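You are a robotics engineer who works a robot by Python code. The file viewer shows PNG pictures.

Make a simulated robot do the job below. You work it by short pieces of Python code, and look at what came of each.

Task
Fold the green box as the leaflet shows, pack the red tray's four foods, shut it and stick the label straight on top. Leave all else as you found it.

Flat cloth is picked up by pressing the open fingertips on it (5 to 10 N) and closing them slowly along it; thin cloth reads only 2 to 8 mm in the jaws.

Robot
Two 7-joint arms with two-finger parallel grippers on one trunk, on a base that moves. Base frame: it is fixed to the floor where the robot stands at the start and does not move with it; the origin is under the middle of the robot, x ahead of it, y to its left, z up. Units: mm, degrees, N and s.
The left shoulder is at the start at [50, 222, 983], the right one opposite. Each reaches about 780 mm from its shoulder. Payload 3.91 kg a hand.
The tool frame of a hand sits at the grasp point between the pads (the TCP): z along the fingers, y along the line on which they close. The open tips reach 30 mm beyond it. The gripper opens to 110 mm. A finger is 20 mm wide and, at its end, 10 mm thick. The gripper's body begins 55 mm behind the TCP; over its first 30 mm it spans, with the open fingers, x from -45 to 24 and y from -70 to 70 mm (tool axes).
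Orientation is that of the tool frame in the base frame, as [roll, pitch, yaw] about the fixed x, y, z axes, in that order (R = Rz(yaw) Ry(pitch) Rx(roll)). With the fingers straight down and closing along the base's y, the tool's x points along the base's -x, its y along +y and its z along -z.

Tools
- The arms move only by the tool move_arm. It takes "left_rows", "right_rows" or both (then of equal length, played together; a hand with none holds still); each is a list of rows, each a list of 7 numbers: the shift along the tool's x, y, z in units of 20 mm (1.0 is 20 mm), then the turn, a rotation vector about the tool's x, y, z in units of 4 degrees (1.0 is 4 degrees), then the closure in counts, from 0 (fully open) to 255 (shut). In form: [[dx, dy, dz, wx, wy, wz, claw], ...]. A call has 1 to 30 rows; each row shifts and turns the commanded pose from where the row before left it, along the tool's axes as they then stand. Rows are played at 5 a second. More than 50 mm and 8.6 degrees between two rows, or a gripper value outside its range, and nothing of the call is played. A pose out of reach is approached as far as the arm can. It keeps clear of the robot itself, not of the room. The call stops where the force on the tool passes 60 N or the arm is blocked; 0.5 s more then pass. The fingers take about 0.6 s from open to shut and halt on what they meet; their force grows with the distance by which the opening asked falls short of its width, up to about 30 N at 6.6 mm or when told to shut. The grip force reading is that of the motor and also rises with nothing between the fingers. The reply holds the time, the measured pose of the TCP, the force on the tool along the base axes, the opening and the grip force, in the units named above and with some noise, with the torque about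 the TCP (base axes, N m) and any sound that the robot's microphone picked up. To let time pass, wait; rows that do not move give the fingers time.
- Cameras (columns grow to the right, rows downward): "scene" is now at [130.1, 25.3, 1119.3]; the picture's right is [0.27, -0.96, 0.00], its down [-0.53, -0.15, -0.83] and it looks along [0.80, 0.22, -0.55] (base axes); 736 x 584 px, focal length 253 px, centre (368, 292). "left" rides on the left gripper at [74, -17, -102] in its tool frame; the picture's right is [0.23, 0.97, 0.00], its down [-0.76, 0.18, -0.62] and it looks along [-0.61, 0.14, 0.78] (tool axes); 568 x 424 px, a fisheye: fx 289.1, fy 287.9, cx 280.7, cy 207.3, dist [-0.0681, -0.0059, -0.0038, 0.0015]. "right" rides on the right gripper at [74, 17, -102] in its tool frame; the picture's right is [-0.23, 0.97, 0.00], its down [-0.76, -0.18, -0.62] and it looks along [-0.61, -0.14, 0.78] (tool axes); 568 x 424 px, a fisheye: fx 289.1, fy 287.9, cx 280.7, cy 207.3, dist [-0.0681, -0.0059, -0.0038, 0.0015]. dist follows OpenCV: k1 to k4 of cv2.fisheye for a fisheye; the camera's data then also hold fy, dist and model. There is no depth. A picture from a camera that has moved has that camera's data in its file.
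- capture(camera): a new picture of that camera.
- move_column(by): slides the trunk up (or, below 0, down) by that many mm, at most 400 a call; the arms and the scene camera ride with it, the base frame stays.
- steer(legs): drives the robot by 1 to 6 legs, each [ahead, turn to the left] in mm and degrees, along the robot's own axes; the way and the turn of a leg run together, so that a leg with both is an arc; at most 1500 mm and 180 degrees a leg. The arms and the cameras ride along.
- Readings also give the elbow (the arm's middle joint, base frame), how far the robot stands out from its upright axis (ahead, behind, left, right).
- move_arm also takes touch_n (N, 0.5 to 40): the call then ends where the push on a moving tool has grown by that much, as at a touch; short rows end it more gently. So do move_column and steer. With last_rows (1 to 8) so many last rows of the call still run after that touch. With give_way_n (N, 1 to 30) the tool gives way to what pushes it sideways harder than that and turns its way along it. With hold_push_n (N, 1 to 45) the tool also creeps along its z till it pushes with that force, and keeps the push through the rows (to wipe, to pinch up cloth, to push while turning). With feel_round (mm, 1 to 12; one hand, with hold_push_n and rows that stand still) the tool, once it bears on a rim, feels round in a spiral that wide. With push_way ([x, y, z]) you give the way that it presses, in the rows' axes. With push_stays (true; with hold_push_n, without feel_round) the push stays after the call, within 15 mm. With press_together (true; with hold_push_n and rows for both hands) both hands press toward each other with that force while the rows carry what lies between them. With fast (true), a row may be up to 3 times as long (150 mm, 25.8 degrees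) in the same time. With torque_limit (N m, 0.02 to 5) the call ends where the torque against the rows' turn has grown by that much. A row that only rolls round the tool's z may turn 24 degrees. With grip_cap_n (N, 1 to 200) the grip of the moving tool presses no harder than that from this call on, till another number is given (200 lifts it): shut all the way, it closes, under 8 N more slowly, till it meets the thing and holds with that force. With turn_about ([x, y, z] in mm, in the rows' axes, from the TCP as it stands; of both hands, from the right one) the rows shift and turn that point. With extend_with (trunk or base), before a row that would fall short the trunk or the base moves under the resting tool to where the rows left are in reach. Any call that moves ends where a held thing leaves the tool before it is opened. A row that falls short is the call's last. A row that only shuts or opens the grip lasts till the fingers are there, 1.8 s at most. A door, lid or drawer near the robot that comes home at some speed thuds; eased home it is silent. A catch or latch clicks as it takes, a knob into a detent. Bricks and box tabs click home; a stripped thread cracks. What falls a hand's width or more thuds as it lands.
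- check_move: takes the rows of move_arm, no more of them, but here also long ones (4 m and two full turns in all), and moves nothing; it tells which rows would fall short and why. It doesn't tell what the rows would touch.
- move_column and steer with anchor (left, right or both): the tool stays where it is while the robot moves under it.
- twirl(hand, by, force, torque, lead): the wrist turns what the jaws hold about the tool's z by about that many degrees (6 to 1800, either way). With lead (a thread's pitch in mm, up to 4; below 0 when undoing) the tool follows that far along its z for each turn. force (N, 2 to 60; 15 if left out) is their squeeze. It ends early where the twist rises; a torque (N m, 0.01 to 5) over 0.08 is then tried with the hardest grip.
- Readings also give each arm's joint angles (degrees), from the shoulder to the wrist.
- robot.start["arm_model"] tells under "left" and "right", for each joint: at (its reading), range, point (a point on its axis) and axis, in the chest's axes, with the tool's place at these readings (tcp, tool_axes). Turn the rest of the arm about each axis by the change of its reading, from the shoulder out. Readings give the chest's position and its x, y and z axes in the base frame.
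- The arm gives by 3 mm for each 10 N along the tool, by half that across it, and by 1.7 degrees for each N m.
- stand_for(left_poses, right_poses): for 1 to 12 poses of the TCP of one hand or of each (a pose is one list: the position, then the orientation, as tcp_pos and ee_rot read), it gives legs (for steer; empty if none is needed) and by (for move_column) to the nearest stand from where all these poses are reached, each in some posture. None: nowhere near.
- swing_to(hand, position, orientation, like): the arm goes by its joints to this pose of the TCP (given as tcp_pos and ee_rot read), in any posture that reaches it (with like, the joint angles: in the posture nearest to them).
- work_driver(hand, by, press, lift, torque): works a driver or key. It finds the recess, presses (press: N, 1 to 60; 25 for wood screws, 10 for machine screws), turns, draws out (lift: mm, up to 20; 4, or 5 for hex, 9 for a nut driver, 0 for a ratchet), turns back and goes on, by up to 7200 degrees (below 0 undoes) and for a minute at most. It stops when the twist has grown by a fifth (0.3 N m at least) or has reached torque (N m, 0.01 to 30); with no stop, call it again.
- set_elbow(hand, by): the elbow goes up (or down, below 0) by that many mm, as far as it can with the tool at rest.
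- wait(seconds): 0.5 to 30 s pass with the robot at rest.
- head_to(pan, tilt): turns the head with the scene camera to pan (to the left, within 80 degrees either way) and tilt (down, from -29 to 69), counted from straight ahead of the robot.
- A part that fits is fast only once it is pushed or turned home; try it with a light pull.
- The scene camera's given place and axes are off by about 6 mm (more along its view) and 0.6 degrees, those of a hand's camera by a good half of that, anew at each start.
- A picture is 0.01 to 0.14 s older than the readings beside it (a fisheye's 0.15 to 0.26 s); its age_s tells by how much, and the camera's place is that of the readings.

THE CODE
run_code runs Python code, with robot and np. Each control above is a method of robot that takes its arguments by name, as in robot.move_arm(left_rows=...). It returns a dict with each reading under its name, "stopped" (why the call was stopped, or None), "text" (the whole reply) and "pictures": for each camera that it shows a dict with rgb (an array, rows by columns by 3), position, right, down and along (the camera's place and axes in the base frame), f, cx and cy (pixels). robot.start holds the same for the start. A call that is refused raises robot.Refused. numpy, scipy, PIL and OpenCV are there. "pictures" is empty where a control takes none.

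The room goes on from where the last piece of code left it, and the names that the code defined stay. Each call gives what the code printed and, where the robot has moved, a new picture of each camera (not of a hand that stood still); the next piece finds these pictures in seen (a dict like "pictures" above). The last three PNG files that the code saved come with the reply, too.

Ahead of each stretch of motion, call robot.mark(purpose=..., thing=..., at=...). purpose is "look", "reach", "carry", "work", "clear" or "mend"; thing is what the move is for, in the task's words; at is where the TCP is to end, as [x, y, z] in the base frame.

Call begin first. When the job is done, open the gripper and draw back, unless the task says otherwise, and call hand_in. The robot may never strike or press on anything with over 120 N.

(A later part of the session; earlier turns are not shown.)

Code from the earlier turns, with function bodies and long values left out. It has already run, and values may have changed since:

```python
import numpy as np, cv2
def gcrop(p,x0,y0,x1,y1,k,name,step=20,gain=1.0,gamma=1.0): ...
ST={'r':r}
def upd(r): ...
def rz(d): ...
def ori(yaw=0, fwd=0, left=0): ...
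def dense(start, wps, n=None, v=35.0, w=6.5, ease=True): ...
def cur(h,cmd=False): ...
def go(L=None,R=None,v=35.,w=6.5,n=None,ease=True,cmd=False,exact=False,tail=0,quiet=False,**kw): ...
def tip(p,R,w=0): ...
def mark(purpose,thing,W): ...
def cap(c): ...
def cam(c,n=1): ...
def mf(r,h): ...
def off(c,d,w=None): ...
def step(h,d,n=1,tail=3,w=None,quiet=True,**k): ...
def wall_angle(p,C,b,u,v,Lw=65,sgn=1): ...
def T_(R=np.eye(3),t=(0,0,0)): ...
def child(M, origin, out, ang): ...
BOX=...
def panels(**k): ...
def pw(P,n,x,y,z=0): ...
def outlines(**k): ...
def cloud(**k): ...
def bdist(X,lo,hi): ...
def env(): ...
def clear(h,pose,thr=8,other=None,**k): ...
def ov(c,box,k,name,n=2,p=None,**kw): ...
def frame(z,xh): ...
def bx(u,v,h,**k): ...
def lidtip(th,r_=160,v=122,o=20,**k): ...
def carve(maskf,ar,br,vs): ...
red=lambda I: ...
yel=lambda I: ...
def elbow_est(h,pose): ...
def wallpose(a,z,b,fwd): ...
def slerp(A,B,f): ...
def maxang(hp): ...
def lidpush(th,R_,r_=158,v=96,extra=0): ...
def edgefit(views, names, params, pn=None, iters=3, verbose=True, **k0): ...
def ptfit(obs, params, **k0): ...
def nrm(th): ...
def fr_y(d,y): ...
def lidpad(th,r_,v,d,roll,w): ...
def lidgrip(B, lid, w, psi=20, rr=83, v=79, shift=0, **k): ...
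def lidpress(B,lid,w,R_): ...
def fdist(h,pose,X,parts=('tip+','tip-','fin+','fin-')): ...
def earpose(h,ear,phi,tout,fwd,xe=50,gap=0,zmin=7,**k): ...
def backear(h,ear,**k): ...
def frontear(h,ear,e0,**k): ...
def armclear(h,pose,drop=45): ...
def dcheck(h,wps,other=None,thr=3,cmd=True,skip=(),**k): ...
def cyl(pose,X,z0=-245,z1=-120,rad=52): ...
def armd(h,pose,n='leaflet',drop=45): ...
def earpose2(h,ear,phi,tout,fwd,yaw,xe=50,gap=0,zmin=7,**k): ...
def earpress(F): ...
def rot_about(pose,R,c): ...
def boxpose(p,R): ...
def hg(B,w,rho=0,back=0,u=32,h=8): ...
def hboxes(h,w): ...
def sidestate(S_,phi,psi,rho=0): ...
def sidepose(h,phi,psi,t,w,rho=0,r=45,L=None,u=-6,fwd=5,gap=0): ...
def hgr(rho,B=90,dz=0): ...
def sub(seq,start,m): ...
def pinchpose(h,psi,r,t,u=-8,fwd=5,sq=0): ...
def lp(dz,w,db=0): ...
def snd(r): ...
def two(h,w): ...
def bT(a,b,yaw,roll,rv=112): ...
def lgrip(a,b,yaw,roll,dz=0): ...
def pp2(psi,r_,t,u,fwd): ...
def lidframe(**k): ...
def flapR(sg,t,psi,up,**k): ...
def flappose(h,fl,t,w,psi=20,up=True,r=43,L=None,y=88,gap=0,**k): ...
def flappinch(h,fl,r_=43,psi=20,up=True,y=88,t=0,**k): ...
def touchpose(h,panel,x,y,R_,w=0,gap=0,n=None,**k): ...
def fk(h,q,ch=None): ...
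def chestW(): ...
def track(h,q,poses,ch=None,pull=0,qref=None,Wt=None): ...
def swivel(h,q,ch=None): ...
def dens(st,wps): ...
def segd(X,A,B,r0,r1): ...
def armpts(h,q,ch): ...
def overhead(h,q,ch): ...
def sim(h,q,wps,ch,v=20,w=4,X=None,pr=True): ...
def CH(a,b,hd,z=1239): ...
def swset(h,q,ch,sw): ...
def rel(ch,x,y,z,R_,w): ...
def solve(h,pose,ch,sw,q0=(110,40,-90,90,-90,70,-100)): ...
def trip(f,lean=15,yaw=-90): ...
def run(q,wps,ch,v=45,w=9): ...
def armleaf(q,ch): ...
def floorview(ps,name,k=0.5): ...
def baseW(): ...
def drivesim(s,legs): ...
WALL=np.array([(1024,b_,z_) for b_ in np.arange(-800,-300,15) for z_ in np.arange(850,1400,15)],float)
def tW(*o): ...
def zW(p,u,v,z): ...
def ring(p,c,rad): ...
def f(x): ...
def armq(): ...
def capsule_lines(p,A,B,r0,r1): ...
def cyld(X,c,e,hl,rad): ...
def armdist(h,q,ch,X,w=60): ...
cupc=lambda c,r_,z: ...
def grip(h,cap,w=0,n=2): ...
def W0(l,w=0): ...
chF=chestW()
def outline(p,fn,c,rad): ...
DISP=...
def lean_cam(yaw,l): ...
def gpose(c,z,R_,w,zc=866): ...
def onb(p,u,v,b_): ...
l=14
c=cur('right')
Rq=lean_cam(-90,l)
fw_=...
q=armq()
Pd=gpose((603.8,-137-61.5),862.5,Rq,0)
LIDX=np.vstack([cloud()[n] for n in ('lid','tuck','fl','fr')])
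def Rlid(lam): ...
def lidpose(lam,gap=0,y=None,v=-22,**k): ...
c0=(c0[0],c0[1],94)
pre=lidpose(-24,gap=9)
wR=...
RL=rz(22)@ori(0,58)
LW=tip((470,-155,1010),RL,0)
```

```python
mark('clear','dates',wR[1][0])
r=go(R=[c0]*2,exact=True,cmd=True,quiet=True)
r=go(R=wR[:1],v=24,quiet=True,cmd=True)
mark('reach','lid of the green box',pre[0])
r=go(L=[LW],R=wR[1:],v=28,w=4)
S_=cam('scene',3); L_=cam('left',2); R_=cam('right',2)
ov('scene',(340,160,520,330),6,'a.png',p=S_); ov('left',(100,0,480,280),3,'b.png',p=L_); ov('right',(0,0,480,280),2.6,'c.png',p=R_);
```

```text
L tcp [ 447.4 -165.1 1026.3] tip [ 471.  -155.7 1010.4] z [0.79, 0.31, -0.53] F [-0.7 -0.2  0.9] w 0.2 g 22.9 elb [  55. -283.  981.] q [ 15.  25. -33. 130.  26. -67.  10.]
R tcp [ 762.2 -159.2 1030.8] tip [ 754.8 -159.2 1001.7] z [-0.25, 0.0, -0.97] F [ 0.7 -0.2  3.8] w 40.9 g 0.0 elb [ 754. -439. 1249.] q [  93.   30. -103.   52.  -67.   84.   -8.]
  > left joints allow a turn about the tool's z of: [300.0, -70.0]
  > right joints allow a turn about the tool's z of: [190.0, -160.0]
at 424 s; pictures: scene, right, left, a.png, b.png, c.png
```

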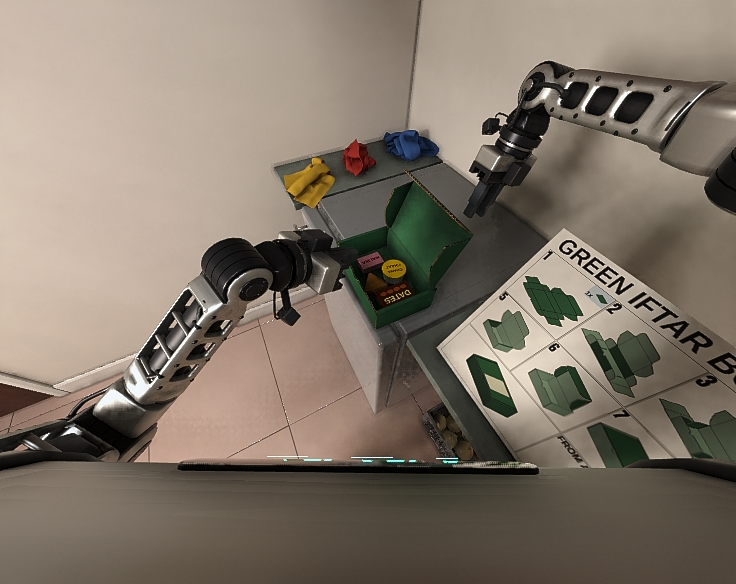

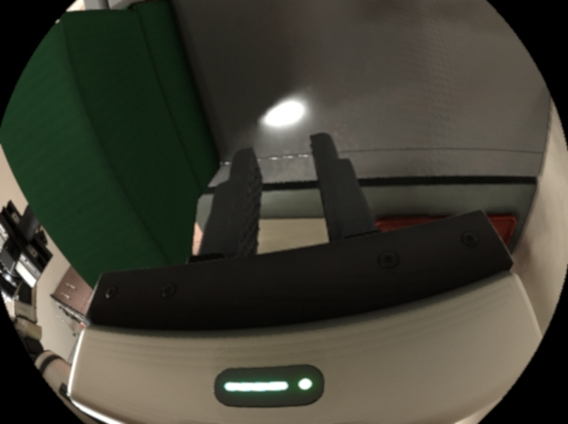

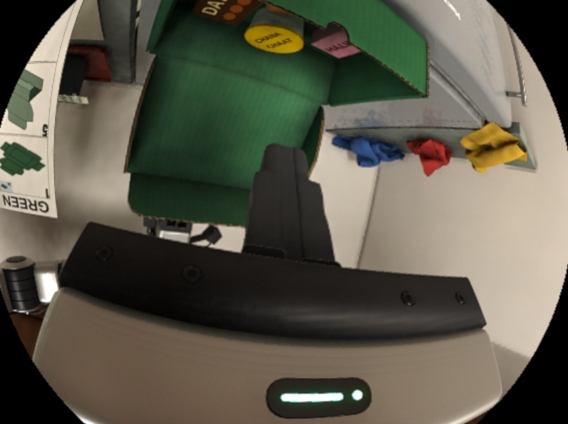

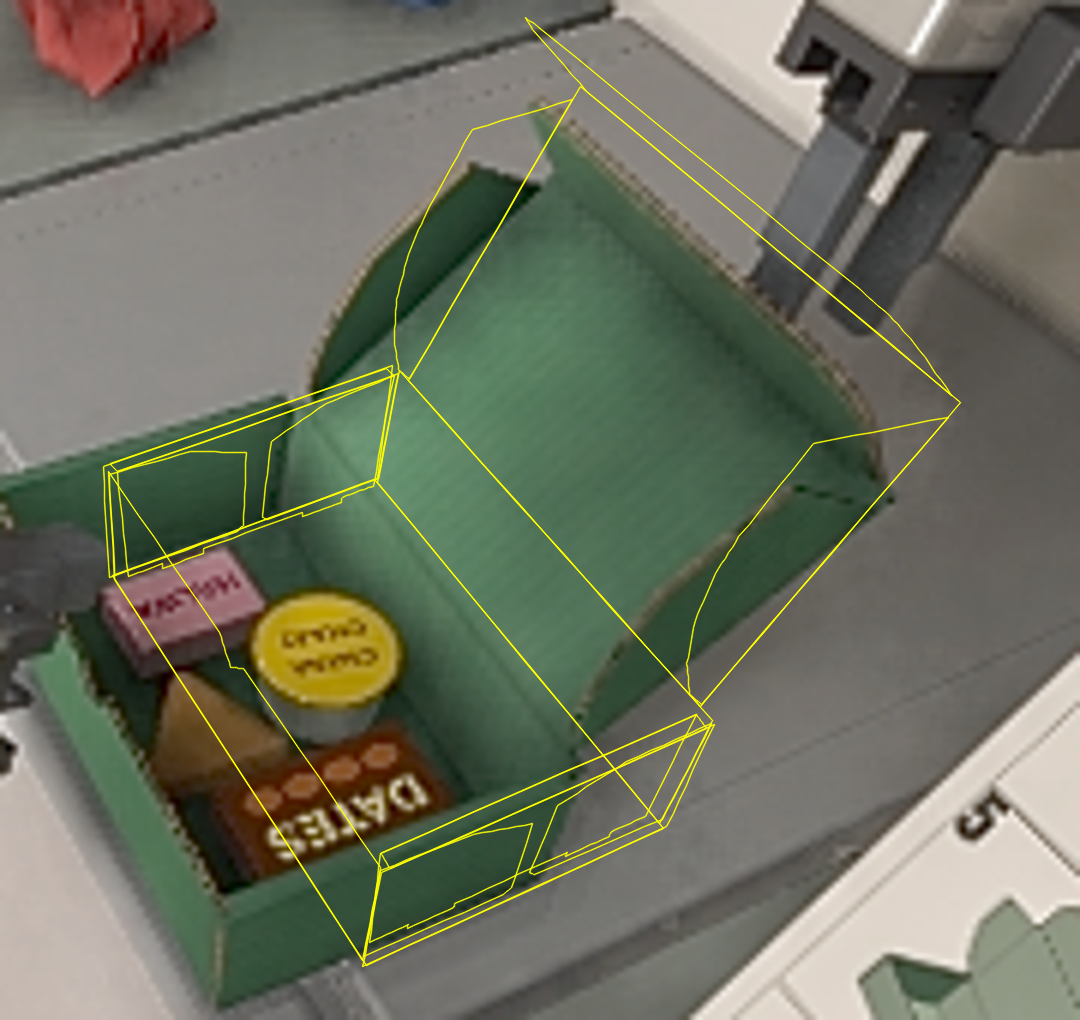

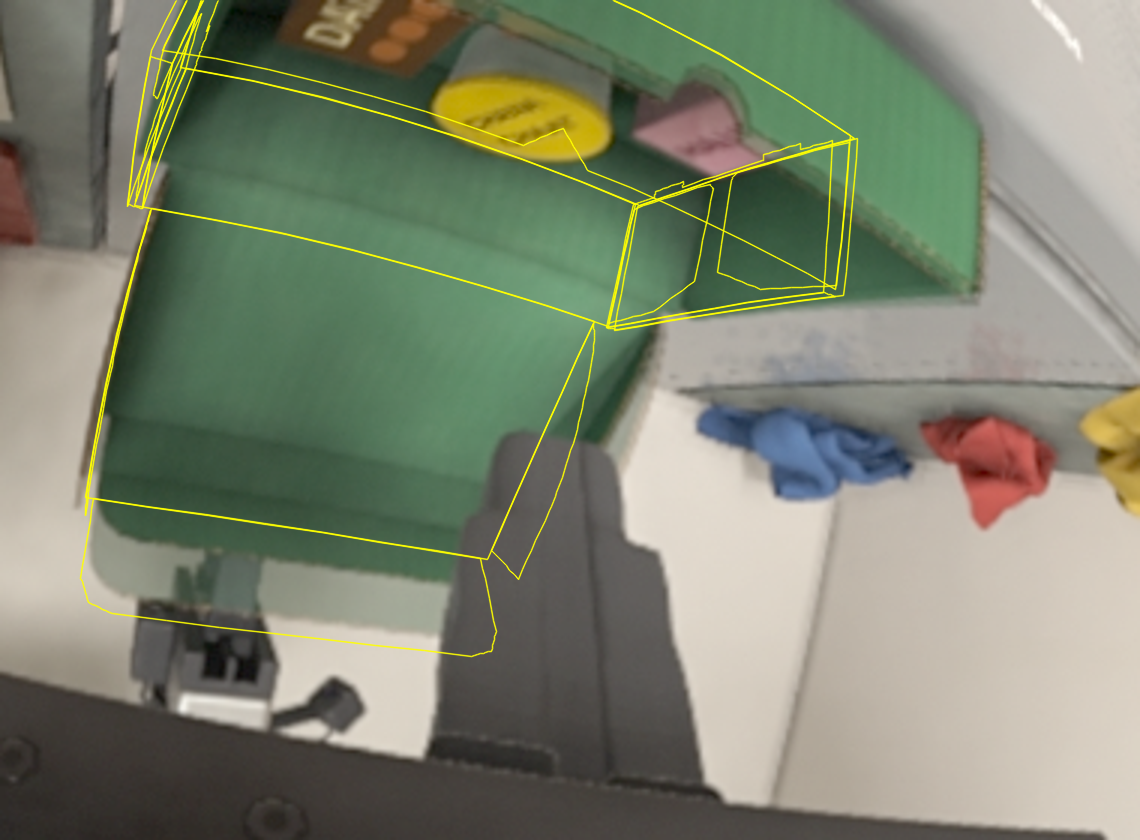

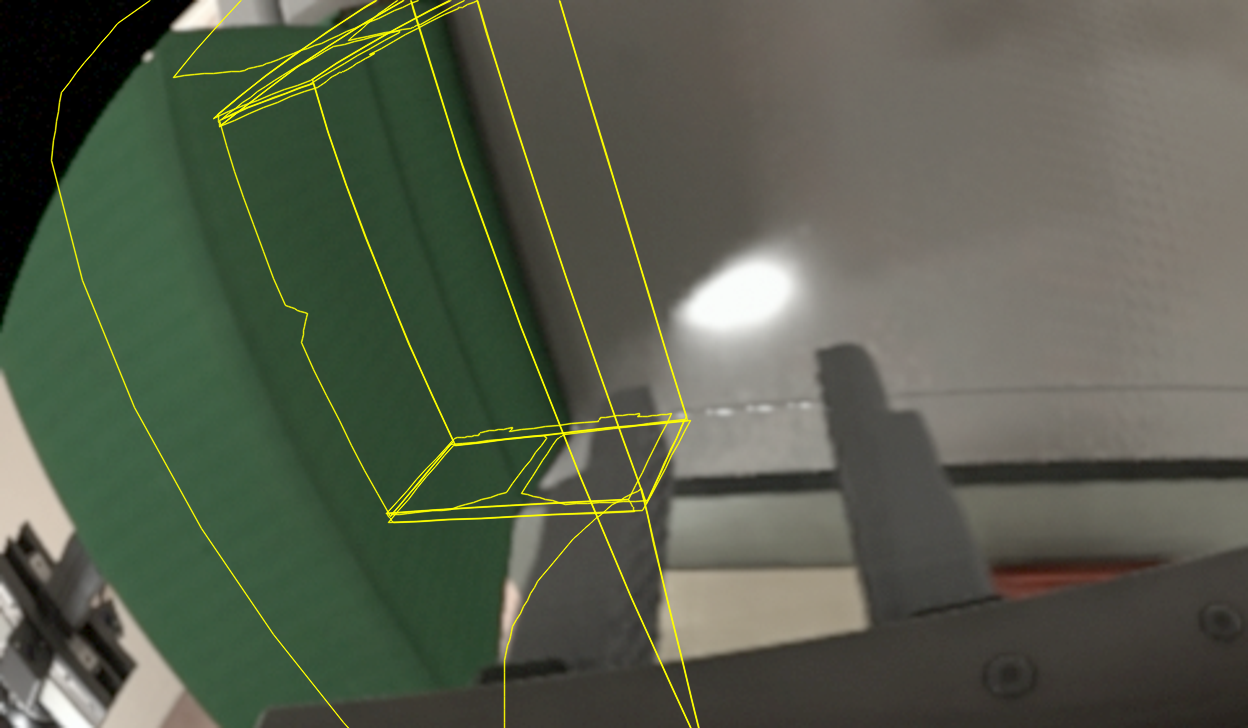

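```python
print(r['text'])
S_=cam('scene',3); L_=cam('left',2); R_=cam('right',2)
gcrop(S_,310,150,510,350,6,'a.png',gamma=0.6,step=10); gcrop(L_,80,0,480,280,3,'b.png',gamma=0.6); gcrop(R_,0,0,480,280,2.6,'c.png',gamma=0.6)
```

```text
time_s: 422.6
left_tcp_pos: [475.3, -38.7, 1026.3]
left_ee_rot: [-179.9, 57.9, -142.5]
left_wrist_force: [-0.6, -0.4, 0.9]
left_moment: [0.01, 0.03, 0.02]
left_gripper_width: 0.2
left_finger_force: 22.9
left_joint angles: [14.9, 25.2, -33.3, 130.1, 25.8, -66.7, 9.7]
left_elbow: [129.2, -257.6, 980.9]
right_tcp_pos: [776.9, 51.6, 1030.8]
right_ee_rot: [-165.8, 0.0, 105.6]
right_wrist_force: [0.7, 0.0, 3.8]
right_moment: [-0.04, 0.1, 0.01]
right_gripper_width: 40.9
right_finger_force: 0.0
right_joint angles: [92.6, 30.4, -102.7, 51.7, -66.9, 84.3, -8.2]
right_elbow: [844.4, -220.5, 1249.3]
left joints allow a turn about the tool's z of: [300.0, -70.0]
right joints allow a turn about the tool's z of: [190.0, -160.0]
trunk travel left (down, up): [-482.0, 1.0]
robot x, y, heading: [434.5, -459.9, 78.2]
stands out: [680.0, 293.0, 408.0, 420.0]
chest position: [435.5, -460.6, 1242.6]
chest axes: [[0.1986, 0.9801, 0.0002], [-0.9801, 0.1986, 0.0], [0.0, -0.0002, 1.0]]
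head pan, tilt: [0.0, 54.9]
at 425 s; pictures: a.png, b.png, c.png
```

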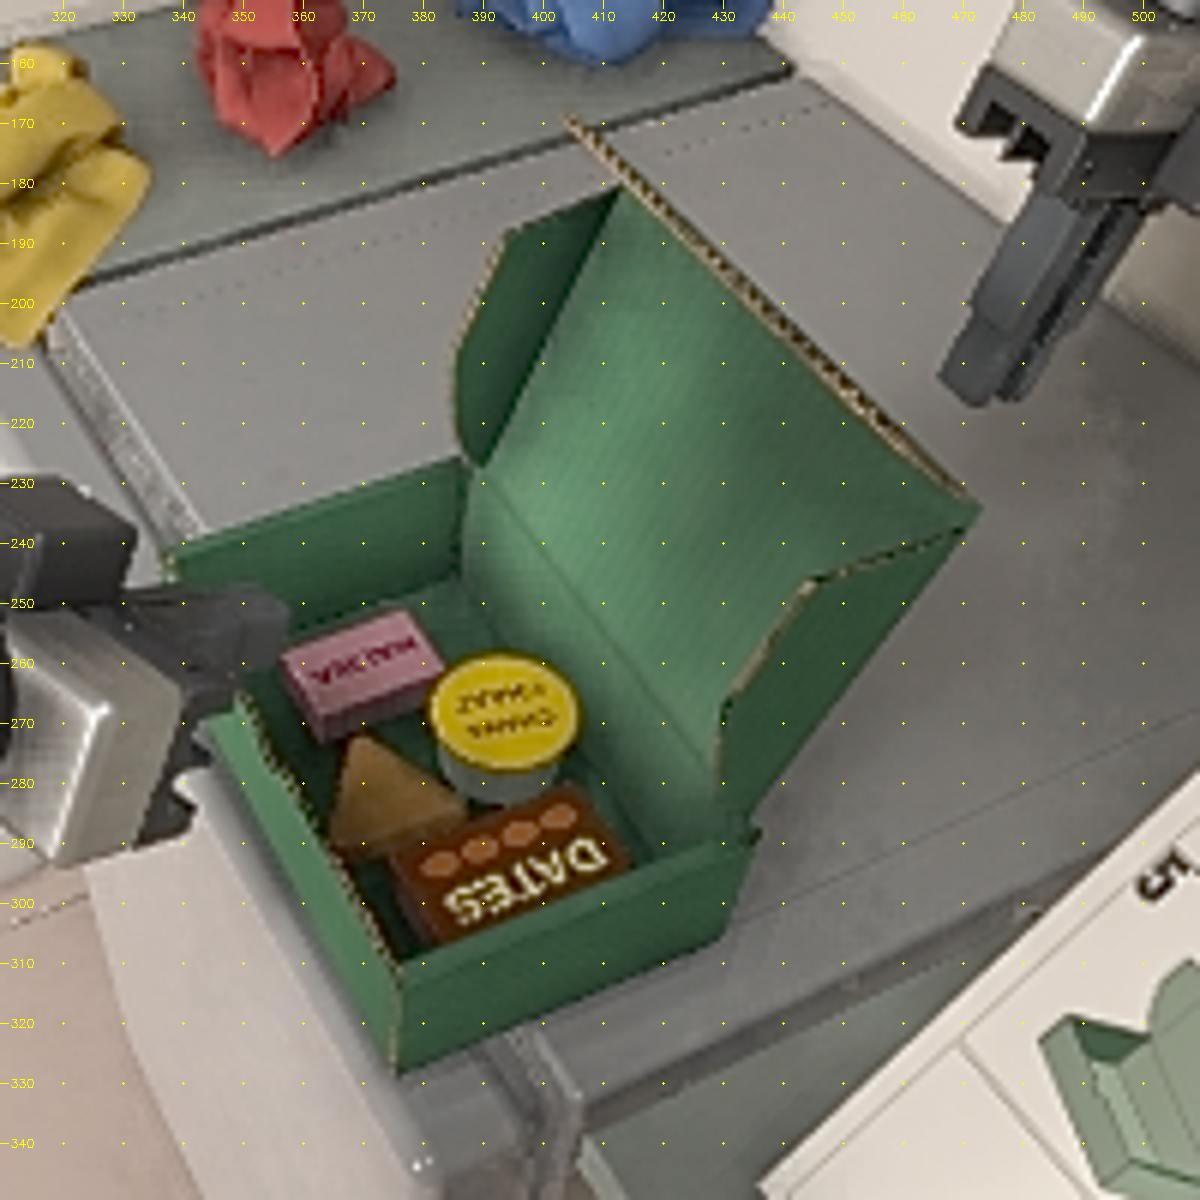

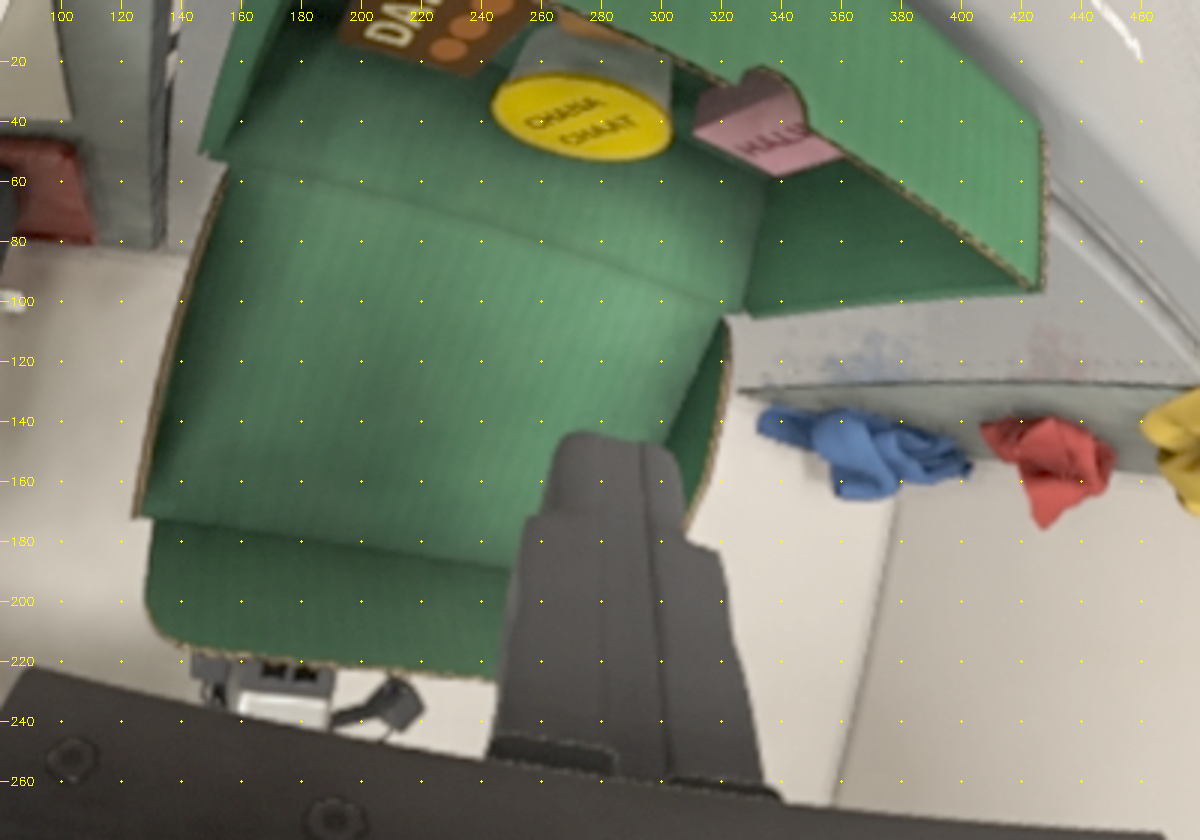

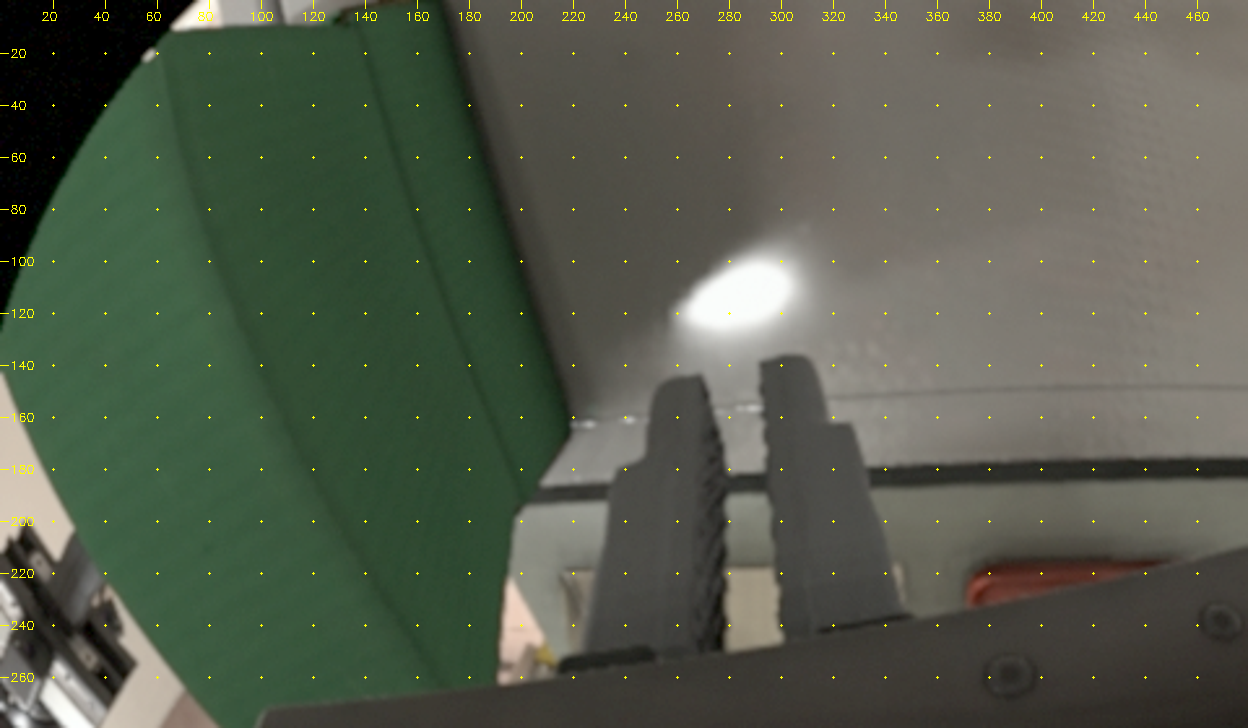

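```python
obs=[(S_,'base',-70.5,-113.5,376,328.7),(S_,'base',70.5,-113.5,429.5,306),(S_,'oR',67,-70.5,376.3,310.8),(S_,'oL',67,70.5,336.5,242),(S_,'lid',133.5,-102,473,234),(S_,'lid',133.5,102,413,181),(S_,'fr',54,111,444.5,246.5),(S_,'fl',54,-111,393.5,188),
     (L_,'base',-70.5,113.5,427,43),(L_,'oL',67,70.5,427,96.5),(L_,'F',55,0,334,21.5),(L_,'lid',133.5,-102,129,172),(L_,'oR',67,70.5,146,50.5),(L_,'oL',67,-70.5,329,106),(L_,'tuck',61,-40,189,219.5),(S_,'tuck',61,84,404,169)]
f_=ptfit(obs,['a','b','yaw','lid','fl','fr','tuck','B','F'],a=557)
BOX.update({k:float(v) for k,v in f_.items()})
ov('scene',(310,150,510,350),5,'a.png',p=S_); ov('left',(80,0,480,280),3,'b.png',p=L_); ov('right',(0,0,480,280),2.6,'c.png',p=R_);
```

```text
{'a': 548.2, 'b': -131.7, 'yaw': -1.3, 'lid': -19.1, 'fl': 103.1, 'fr': 88.5, 'tuck': 72.5, 'B': 86.1, 'F': 92.0} res [0.1, 0.4, 0.5, -0.2, 0.1, 2.4, -0.5, 0.1, -0.9, 0.9, 0.6, -2.6, 1.4, -1.3, 0.2, -0.2, 0.6, -1.9, -0.8, 1.0, 0.7, 3.4, -1.5, -0.9, 1.1, 2.7, 0.7, 0.7, -9.3, 1.0, -2.8, 1.0]
at 425 s; pictures: a.png, b.png, c.png
```

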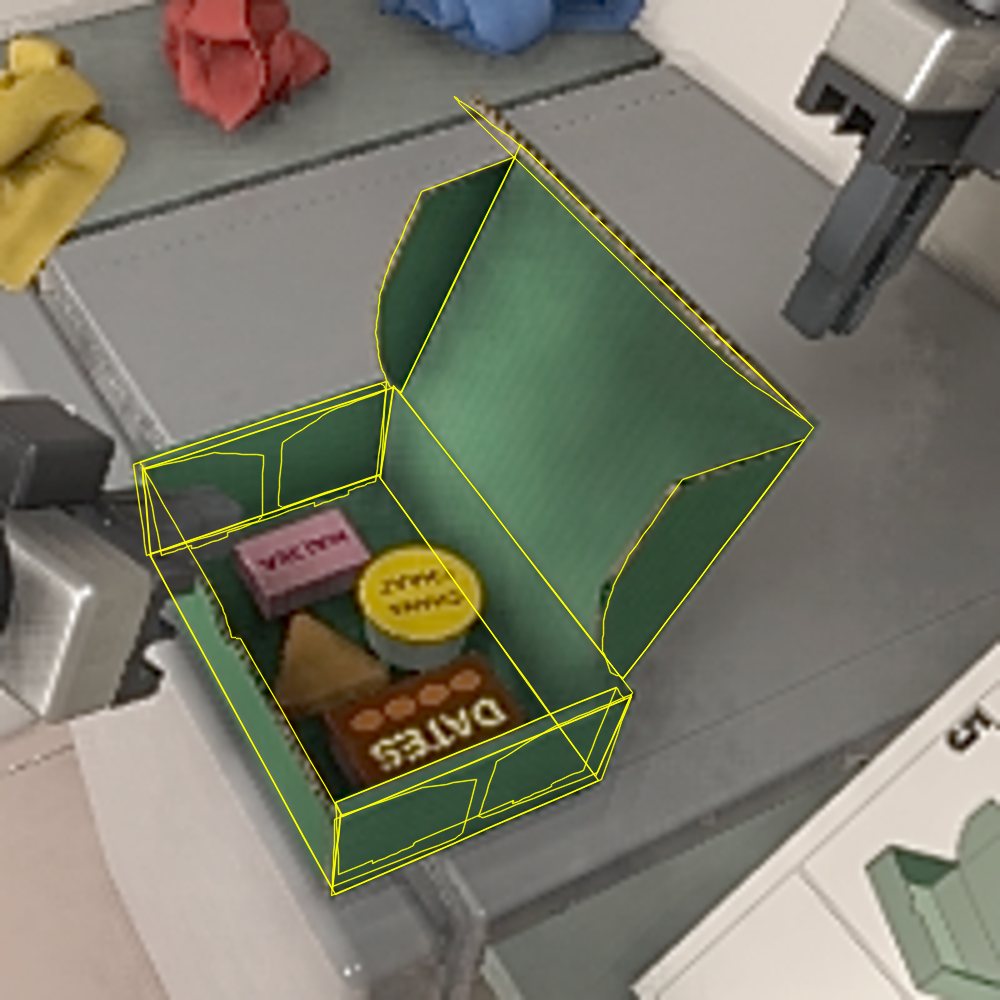

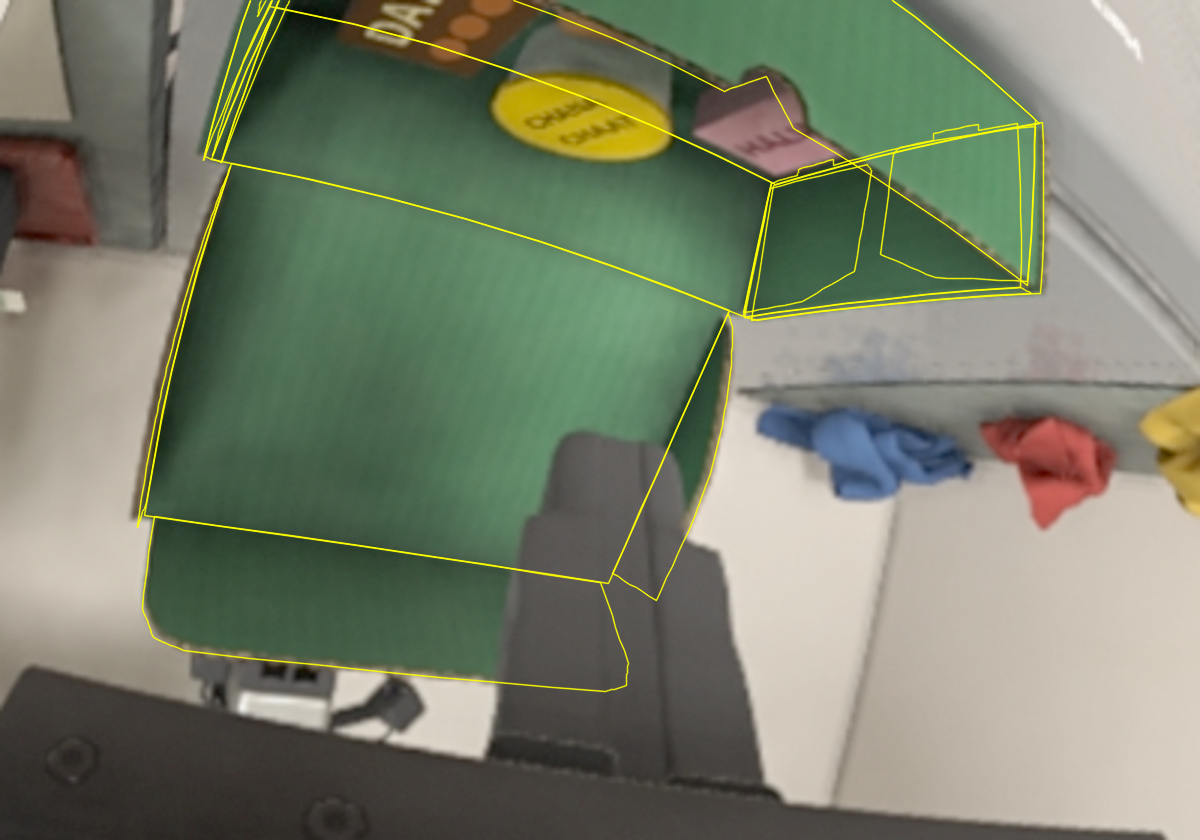

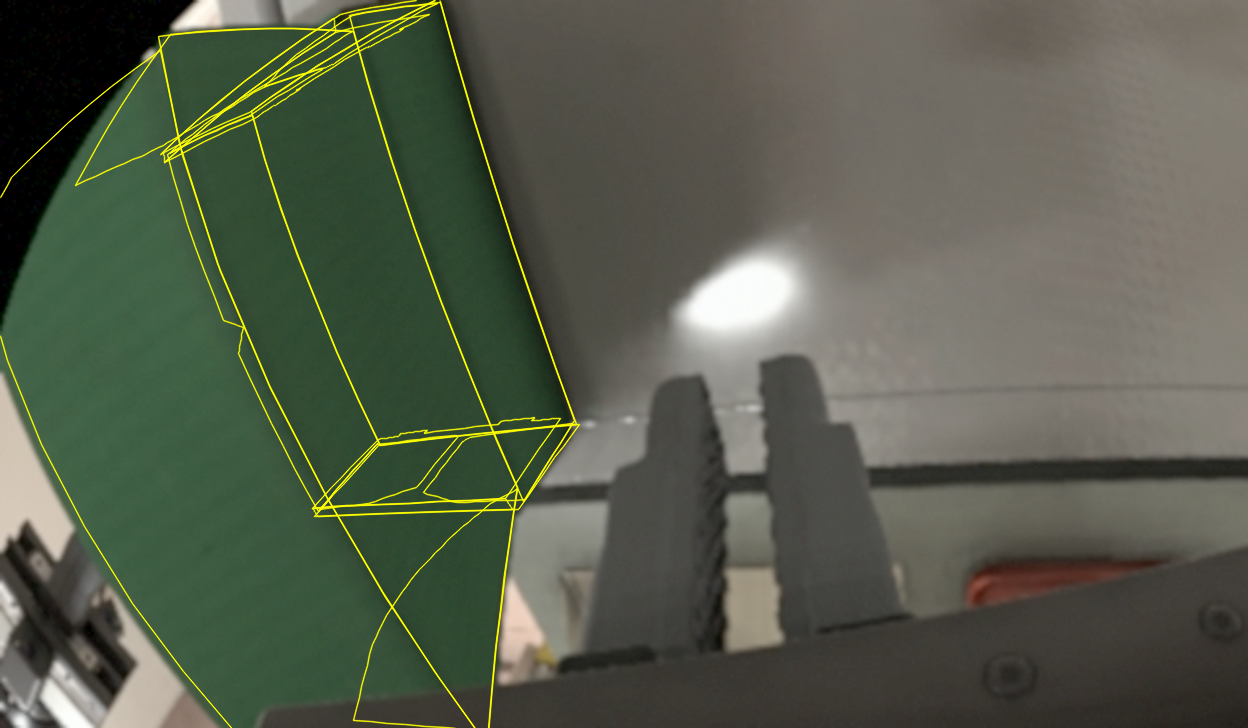

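```python
RL=ori(0,58)
Lp0=tip((455,-140,950),rz(8)@RL,40); Lp1=tip((463,-132,888),RL,56); Lp2=tip((530,-132,886),RL,56)
print(dcheck('left',[Lp0,Lp1],cmd=False)); print(clear('left',Lp2,a=605,yaw=0))
sim('left',ST['r']['left_joint angles'],[Lp0,Lp1,Lp2],chestW())
mark('mend','green box',Lp2[0])
cR=cur('right',True)
ps=dense(cur('left'),[Lp0,Lp1],7)+dense(Lp1,[Lp2],8)
r=go(L=ps,R=[cur('right')]*len(ps),exact=True,grip_cap_n=200)
S_=cam('scene',3); L_=cam('left',2); R_=cam('right',2)
BOX.update(a=605,yaw=0)
ov('scene',(340,160,520,330),6,'a.png',p=S_); ov('left',(80,0,480,280),3,'b.png',p=L_); ov('right',(0,0,480,280),2.6,'c.png',p=R_);
```

```text
dcheck left []
[]
tip+/F 3; tip-/F 3
tip [ 455. -140.  950.] q [ 15.  37. -35. 117.  52. -47. -14.] sw -43 elb [   5. -267. 1011.] min leaf arm/hand, over, X [344. 218. 357.] err 0
tip [ 463. -132.  888.] q [ 19.  36. -41. 102.  70. -40. -38.] sw -38 elb [  16. -256. 1013.] min leaf arm/hand, over, X [341. 201. 388.] err 0
tip [ 530. -132.  886.] q [ 25.  25. -45.  93.  63. -41. -33.] sw -47 elb [  79. -248.  999.] min leaf arm/hand, over, X [291. 174. 388.] err 0
L tcp [ 503.6 -131.8  901.6] tip [ 529.1 -131.8  885.7] z [0.85, 0.0, -0.53] F [-0.9 -0.6  1.1] w 56.3 g 0.4 elb [  79. -244.  998.] q [ 25.  25. -45.  93.  63. -41. -33.]
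R tcp [ 760.1 -158.  1029.4] tip [ 752.7 -158.  1000.3] z [-0.25, 0.0, -0.97] F [-0.1 -0.2  0.5] w 0.7 g 0.1 elb [ 759. -441. 1252.] q [  92.   31. -103.   52.  -67.   84.   -8.]
  > left joints allow a turn about the tool's z of: [340.0, -160.0]
  > right joints allow a turn about the tool's z of: [190.0, -160.0]
at 428 s; pictures: scene, right, left, a.png, b.png, c.png
```

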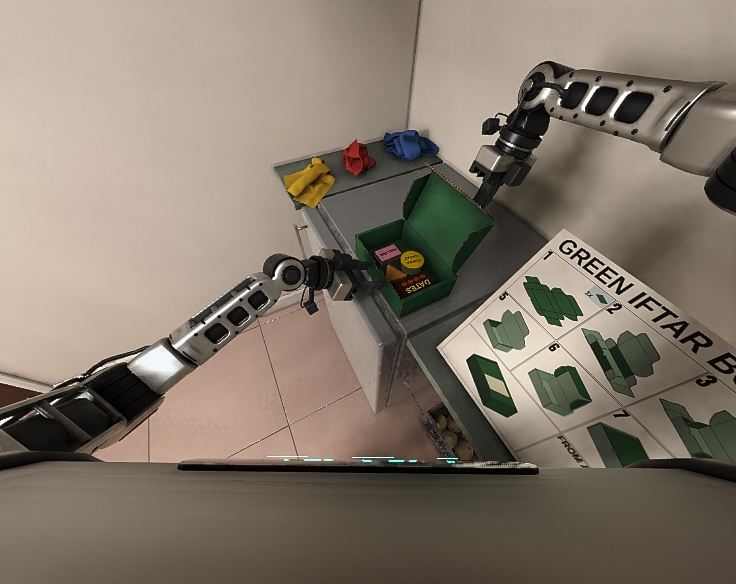

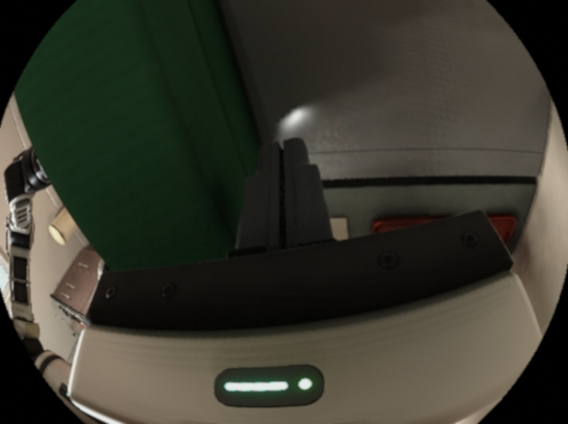

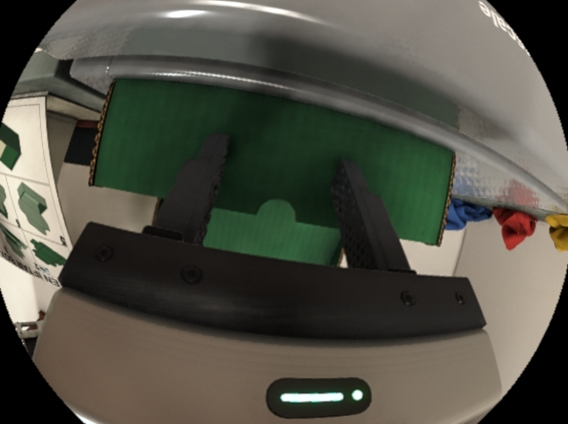

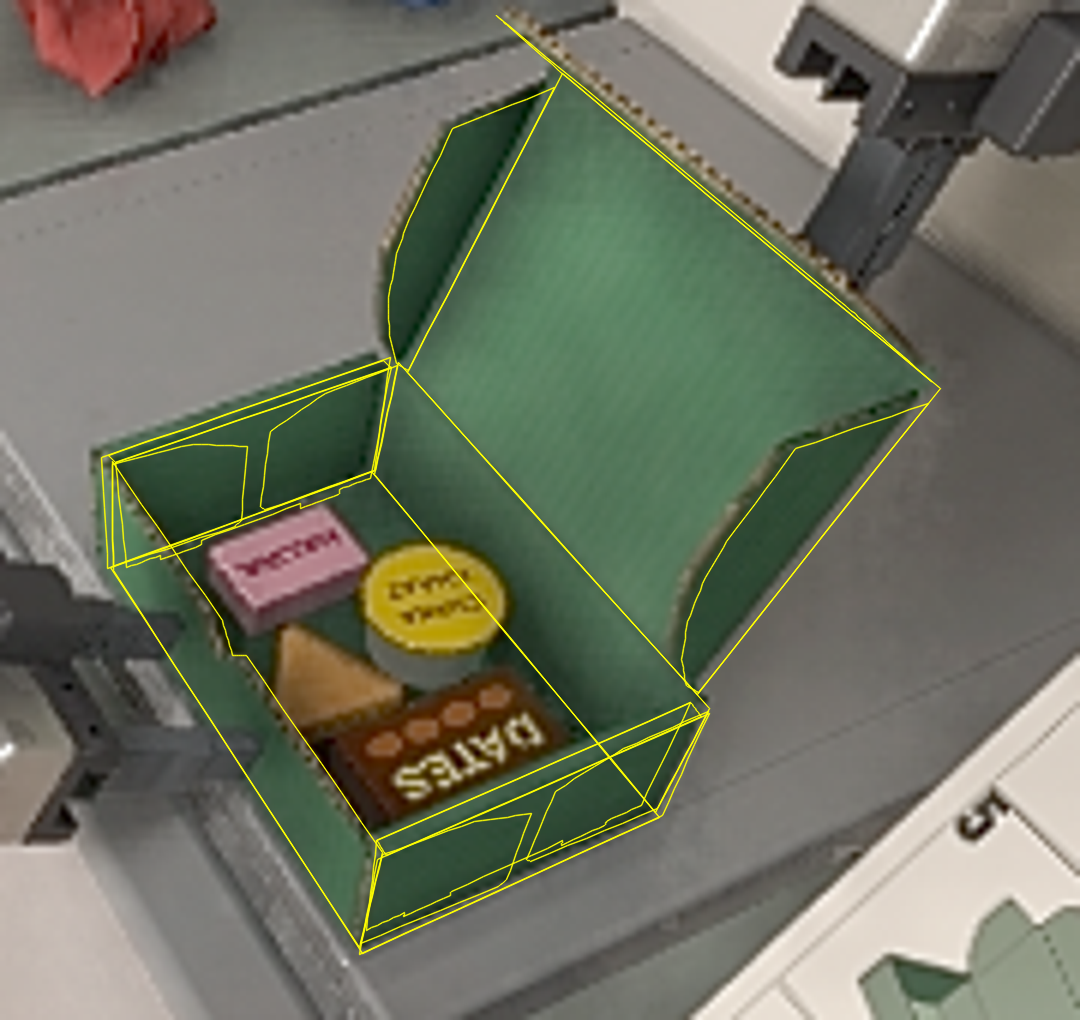

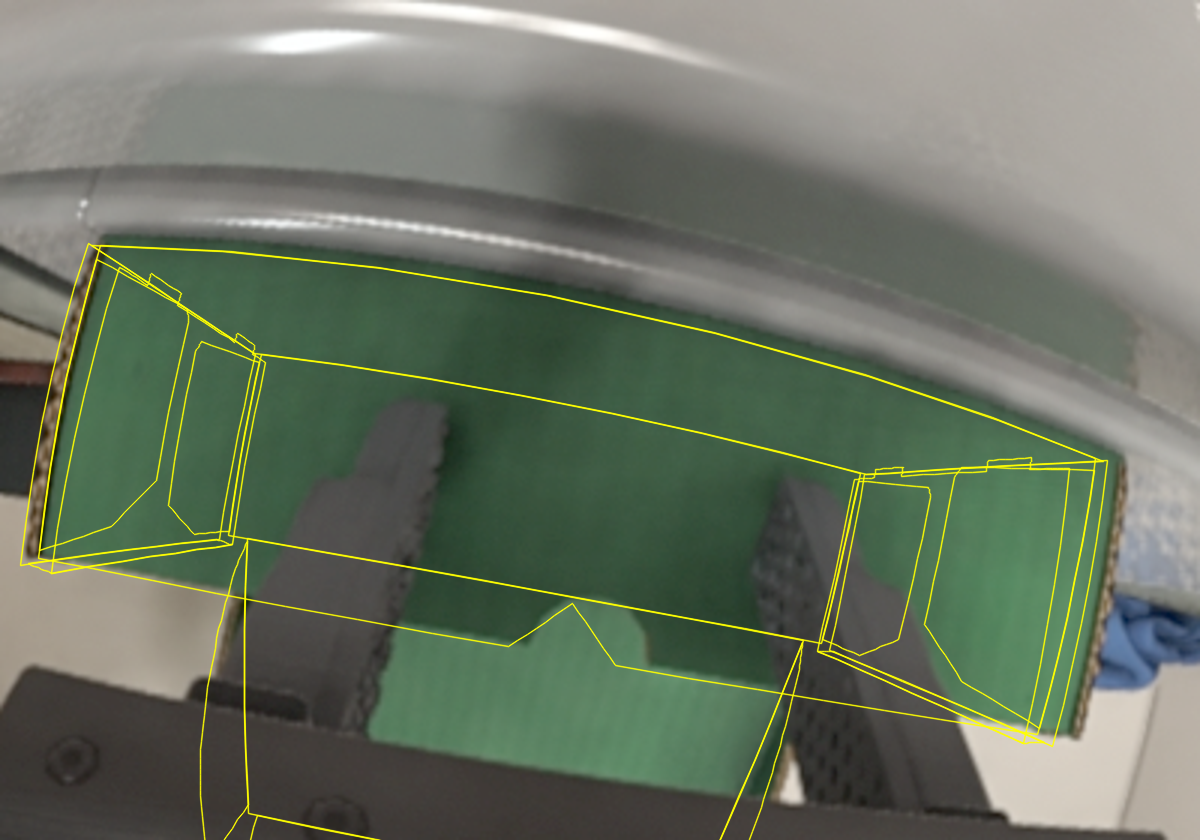

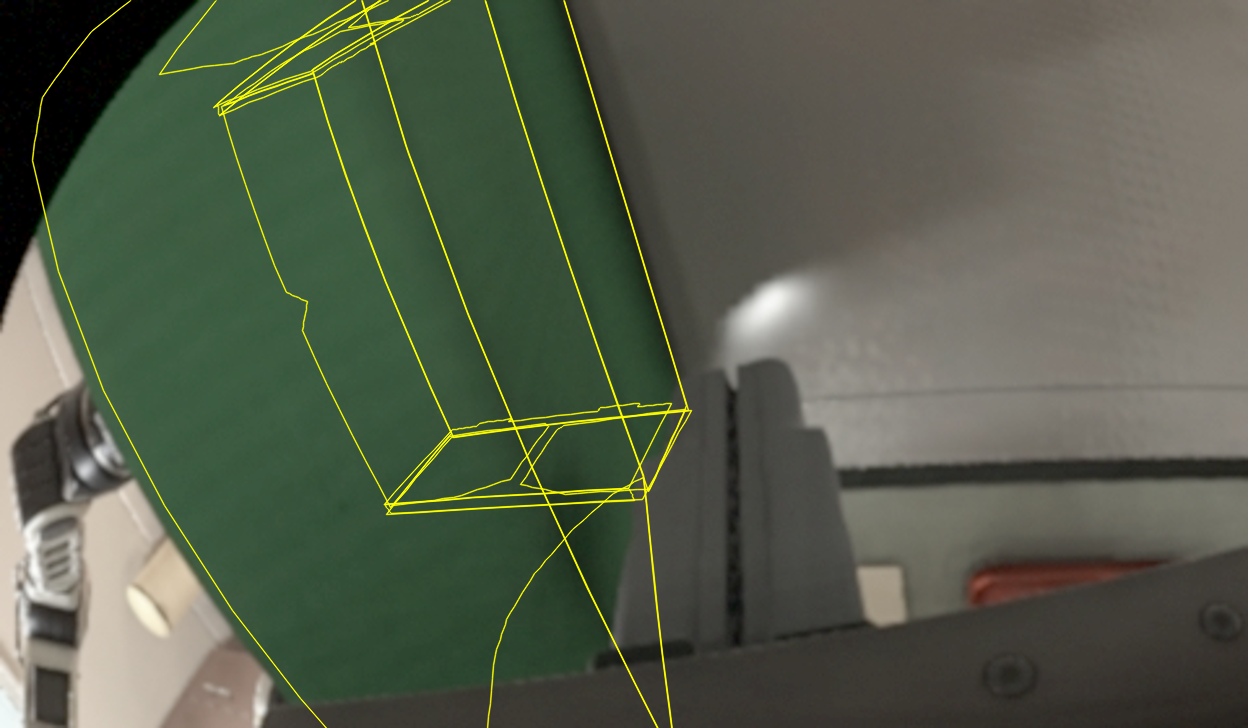

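```python
BOX.update(a=603,b=-128.5,yaw=0,lid=-18,B=87,F=91,fr=91,tuck=72)
def lidp(lam,gap=0,y=None,**k): return lidpose(lam,gap,y,v=-29,**{'B':np.interp(lam,[-18,40],[87,90]),**k})
LP=[lidp(l_) for l_ in (-18,-8,2,12,22,33,45)]
print([np.round(p_[0]+30*p_[1][:,2]).tolist() for p_ in LP], clear('left',cur('left'),thr=15,lid=45,B=90))
mark('work','lid of the green box',LP[-1][0])
r=go(R=LP,v=14,w=3)
BOX.update(lid=45,B=90)
S_=cam('scene',3); L_=cam('left',2); R_=cam('right',2)
ov('scene',(330,160,510,330),6,'a.png',p=S_); ov('left',(80,40,480,280),3,'b.png',p=L_); ov('right',(60,0,540,280),2.6,'c.png',p=R_);
```

```text
[[734.0, -158.0, 1013.0], [710.0, -158.0, 1023.0], [686.0, -158.0, 1027.0], [663.0, -158.0, 1026.0], [642.0, -158.0, 1022.0], [621.0, -158.0, 1012.0], [601.0, -158.0, 997.0]] tip+/F 1; tip-/F 1; fin-/F 15
R tcp [ 609.7 -159.8 1024.2] tip [ 602.2 -159.9  995.2] z [-0.25, -0.0, -0.97] F [3.6 1.7 0.8] w 0.2 g 0.1 elb [ 749. -430. 1261.] q [  95.   27. -104.   78.  -69.   74.   19.]
  > right joints allow a turn about the tool's z of: [170.0, -190.0]
at 431 s; pictures: scene, right, a.png, b.png, c.png
```

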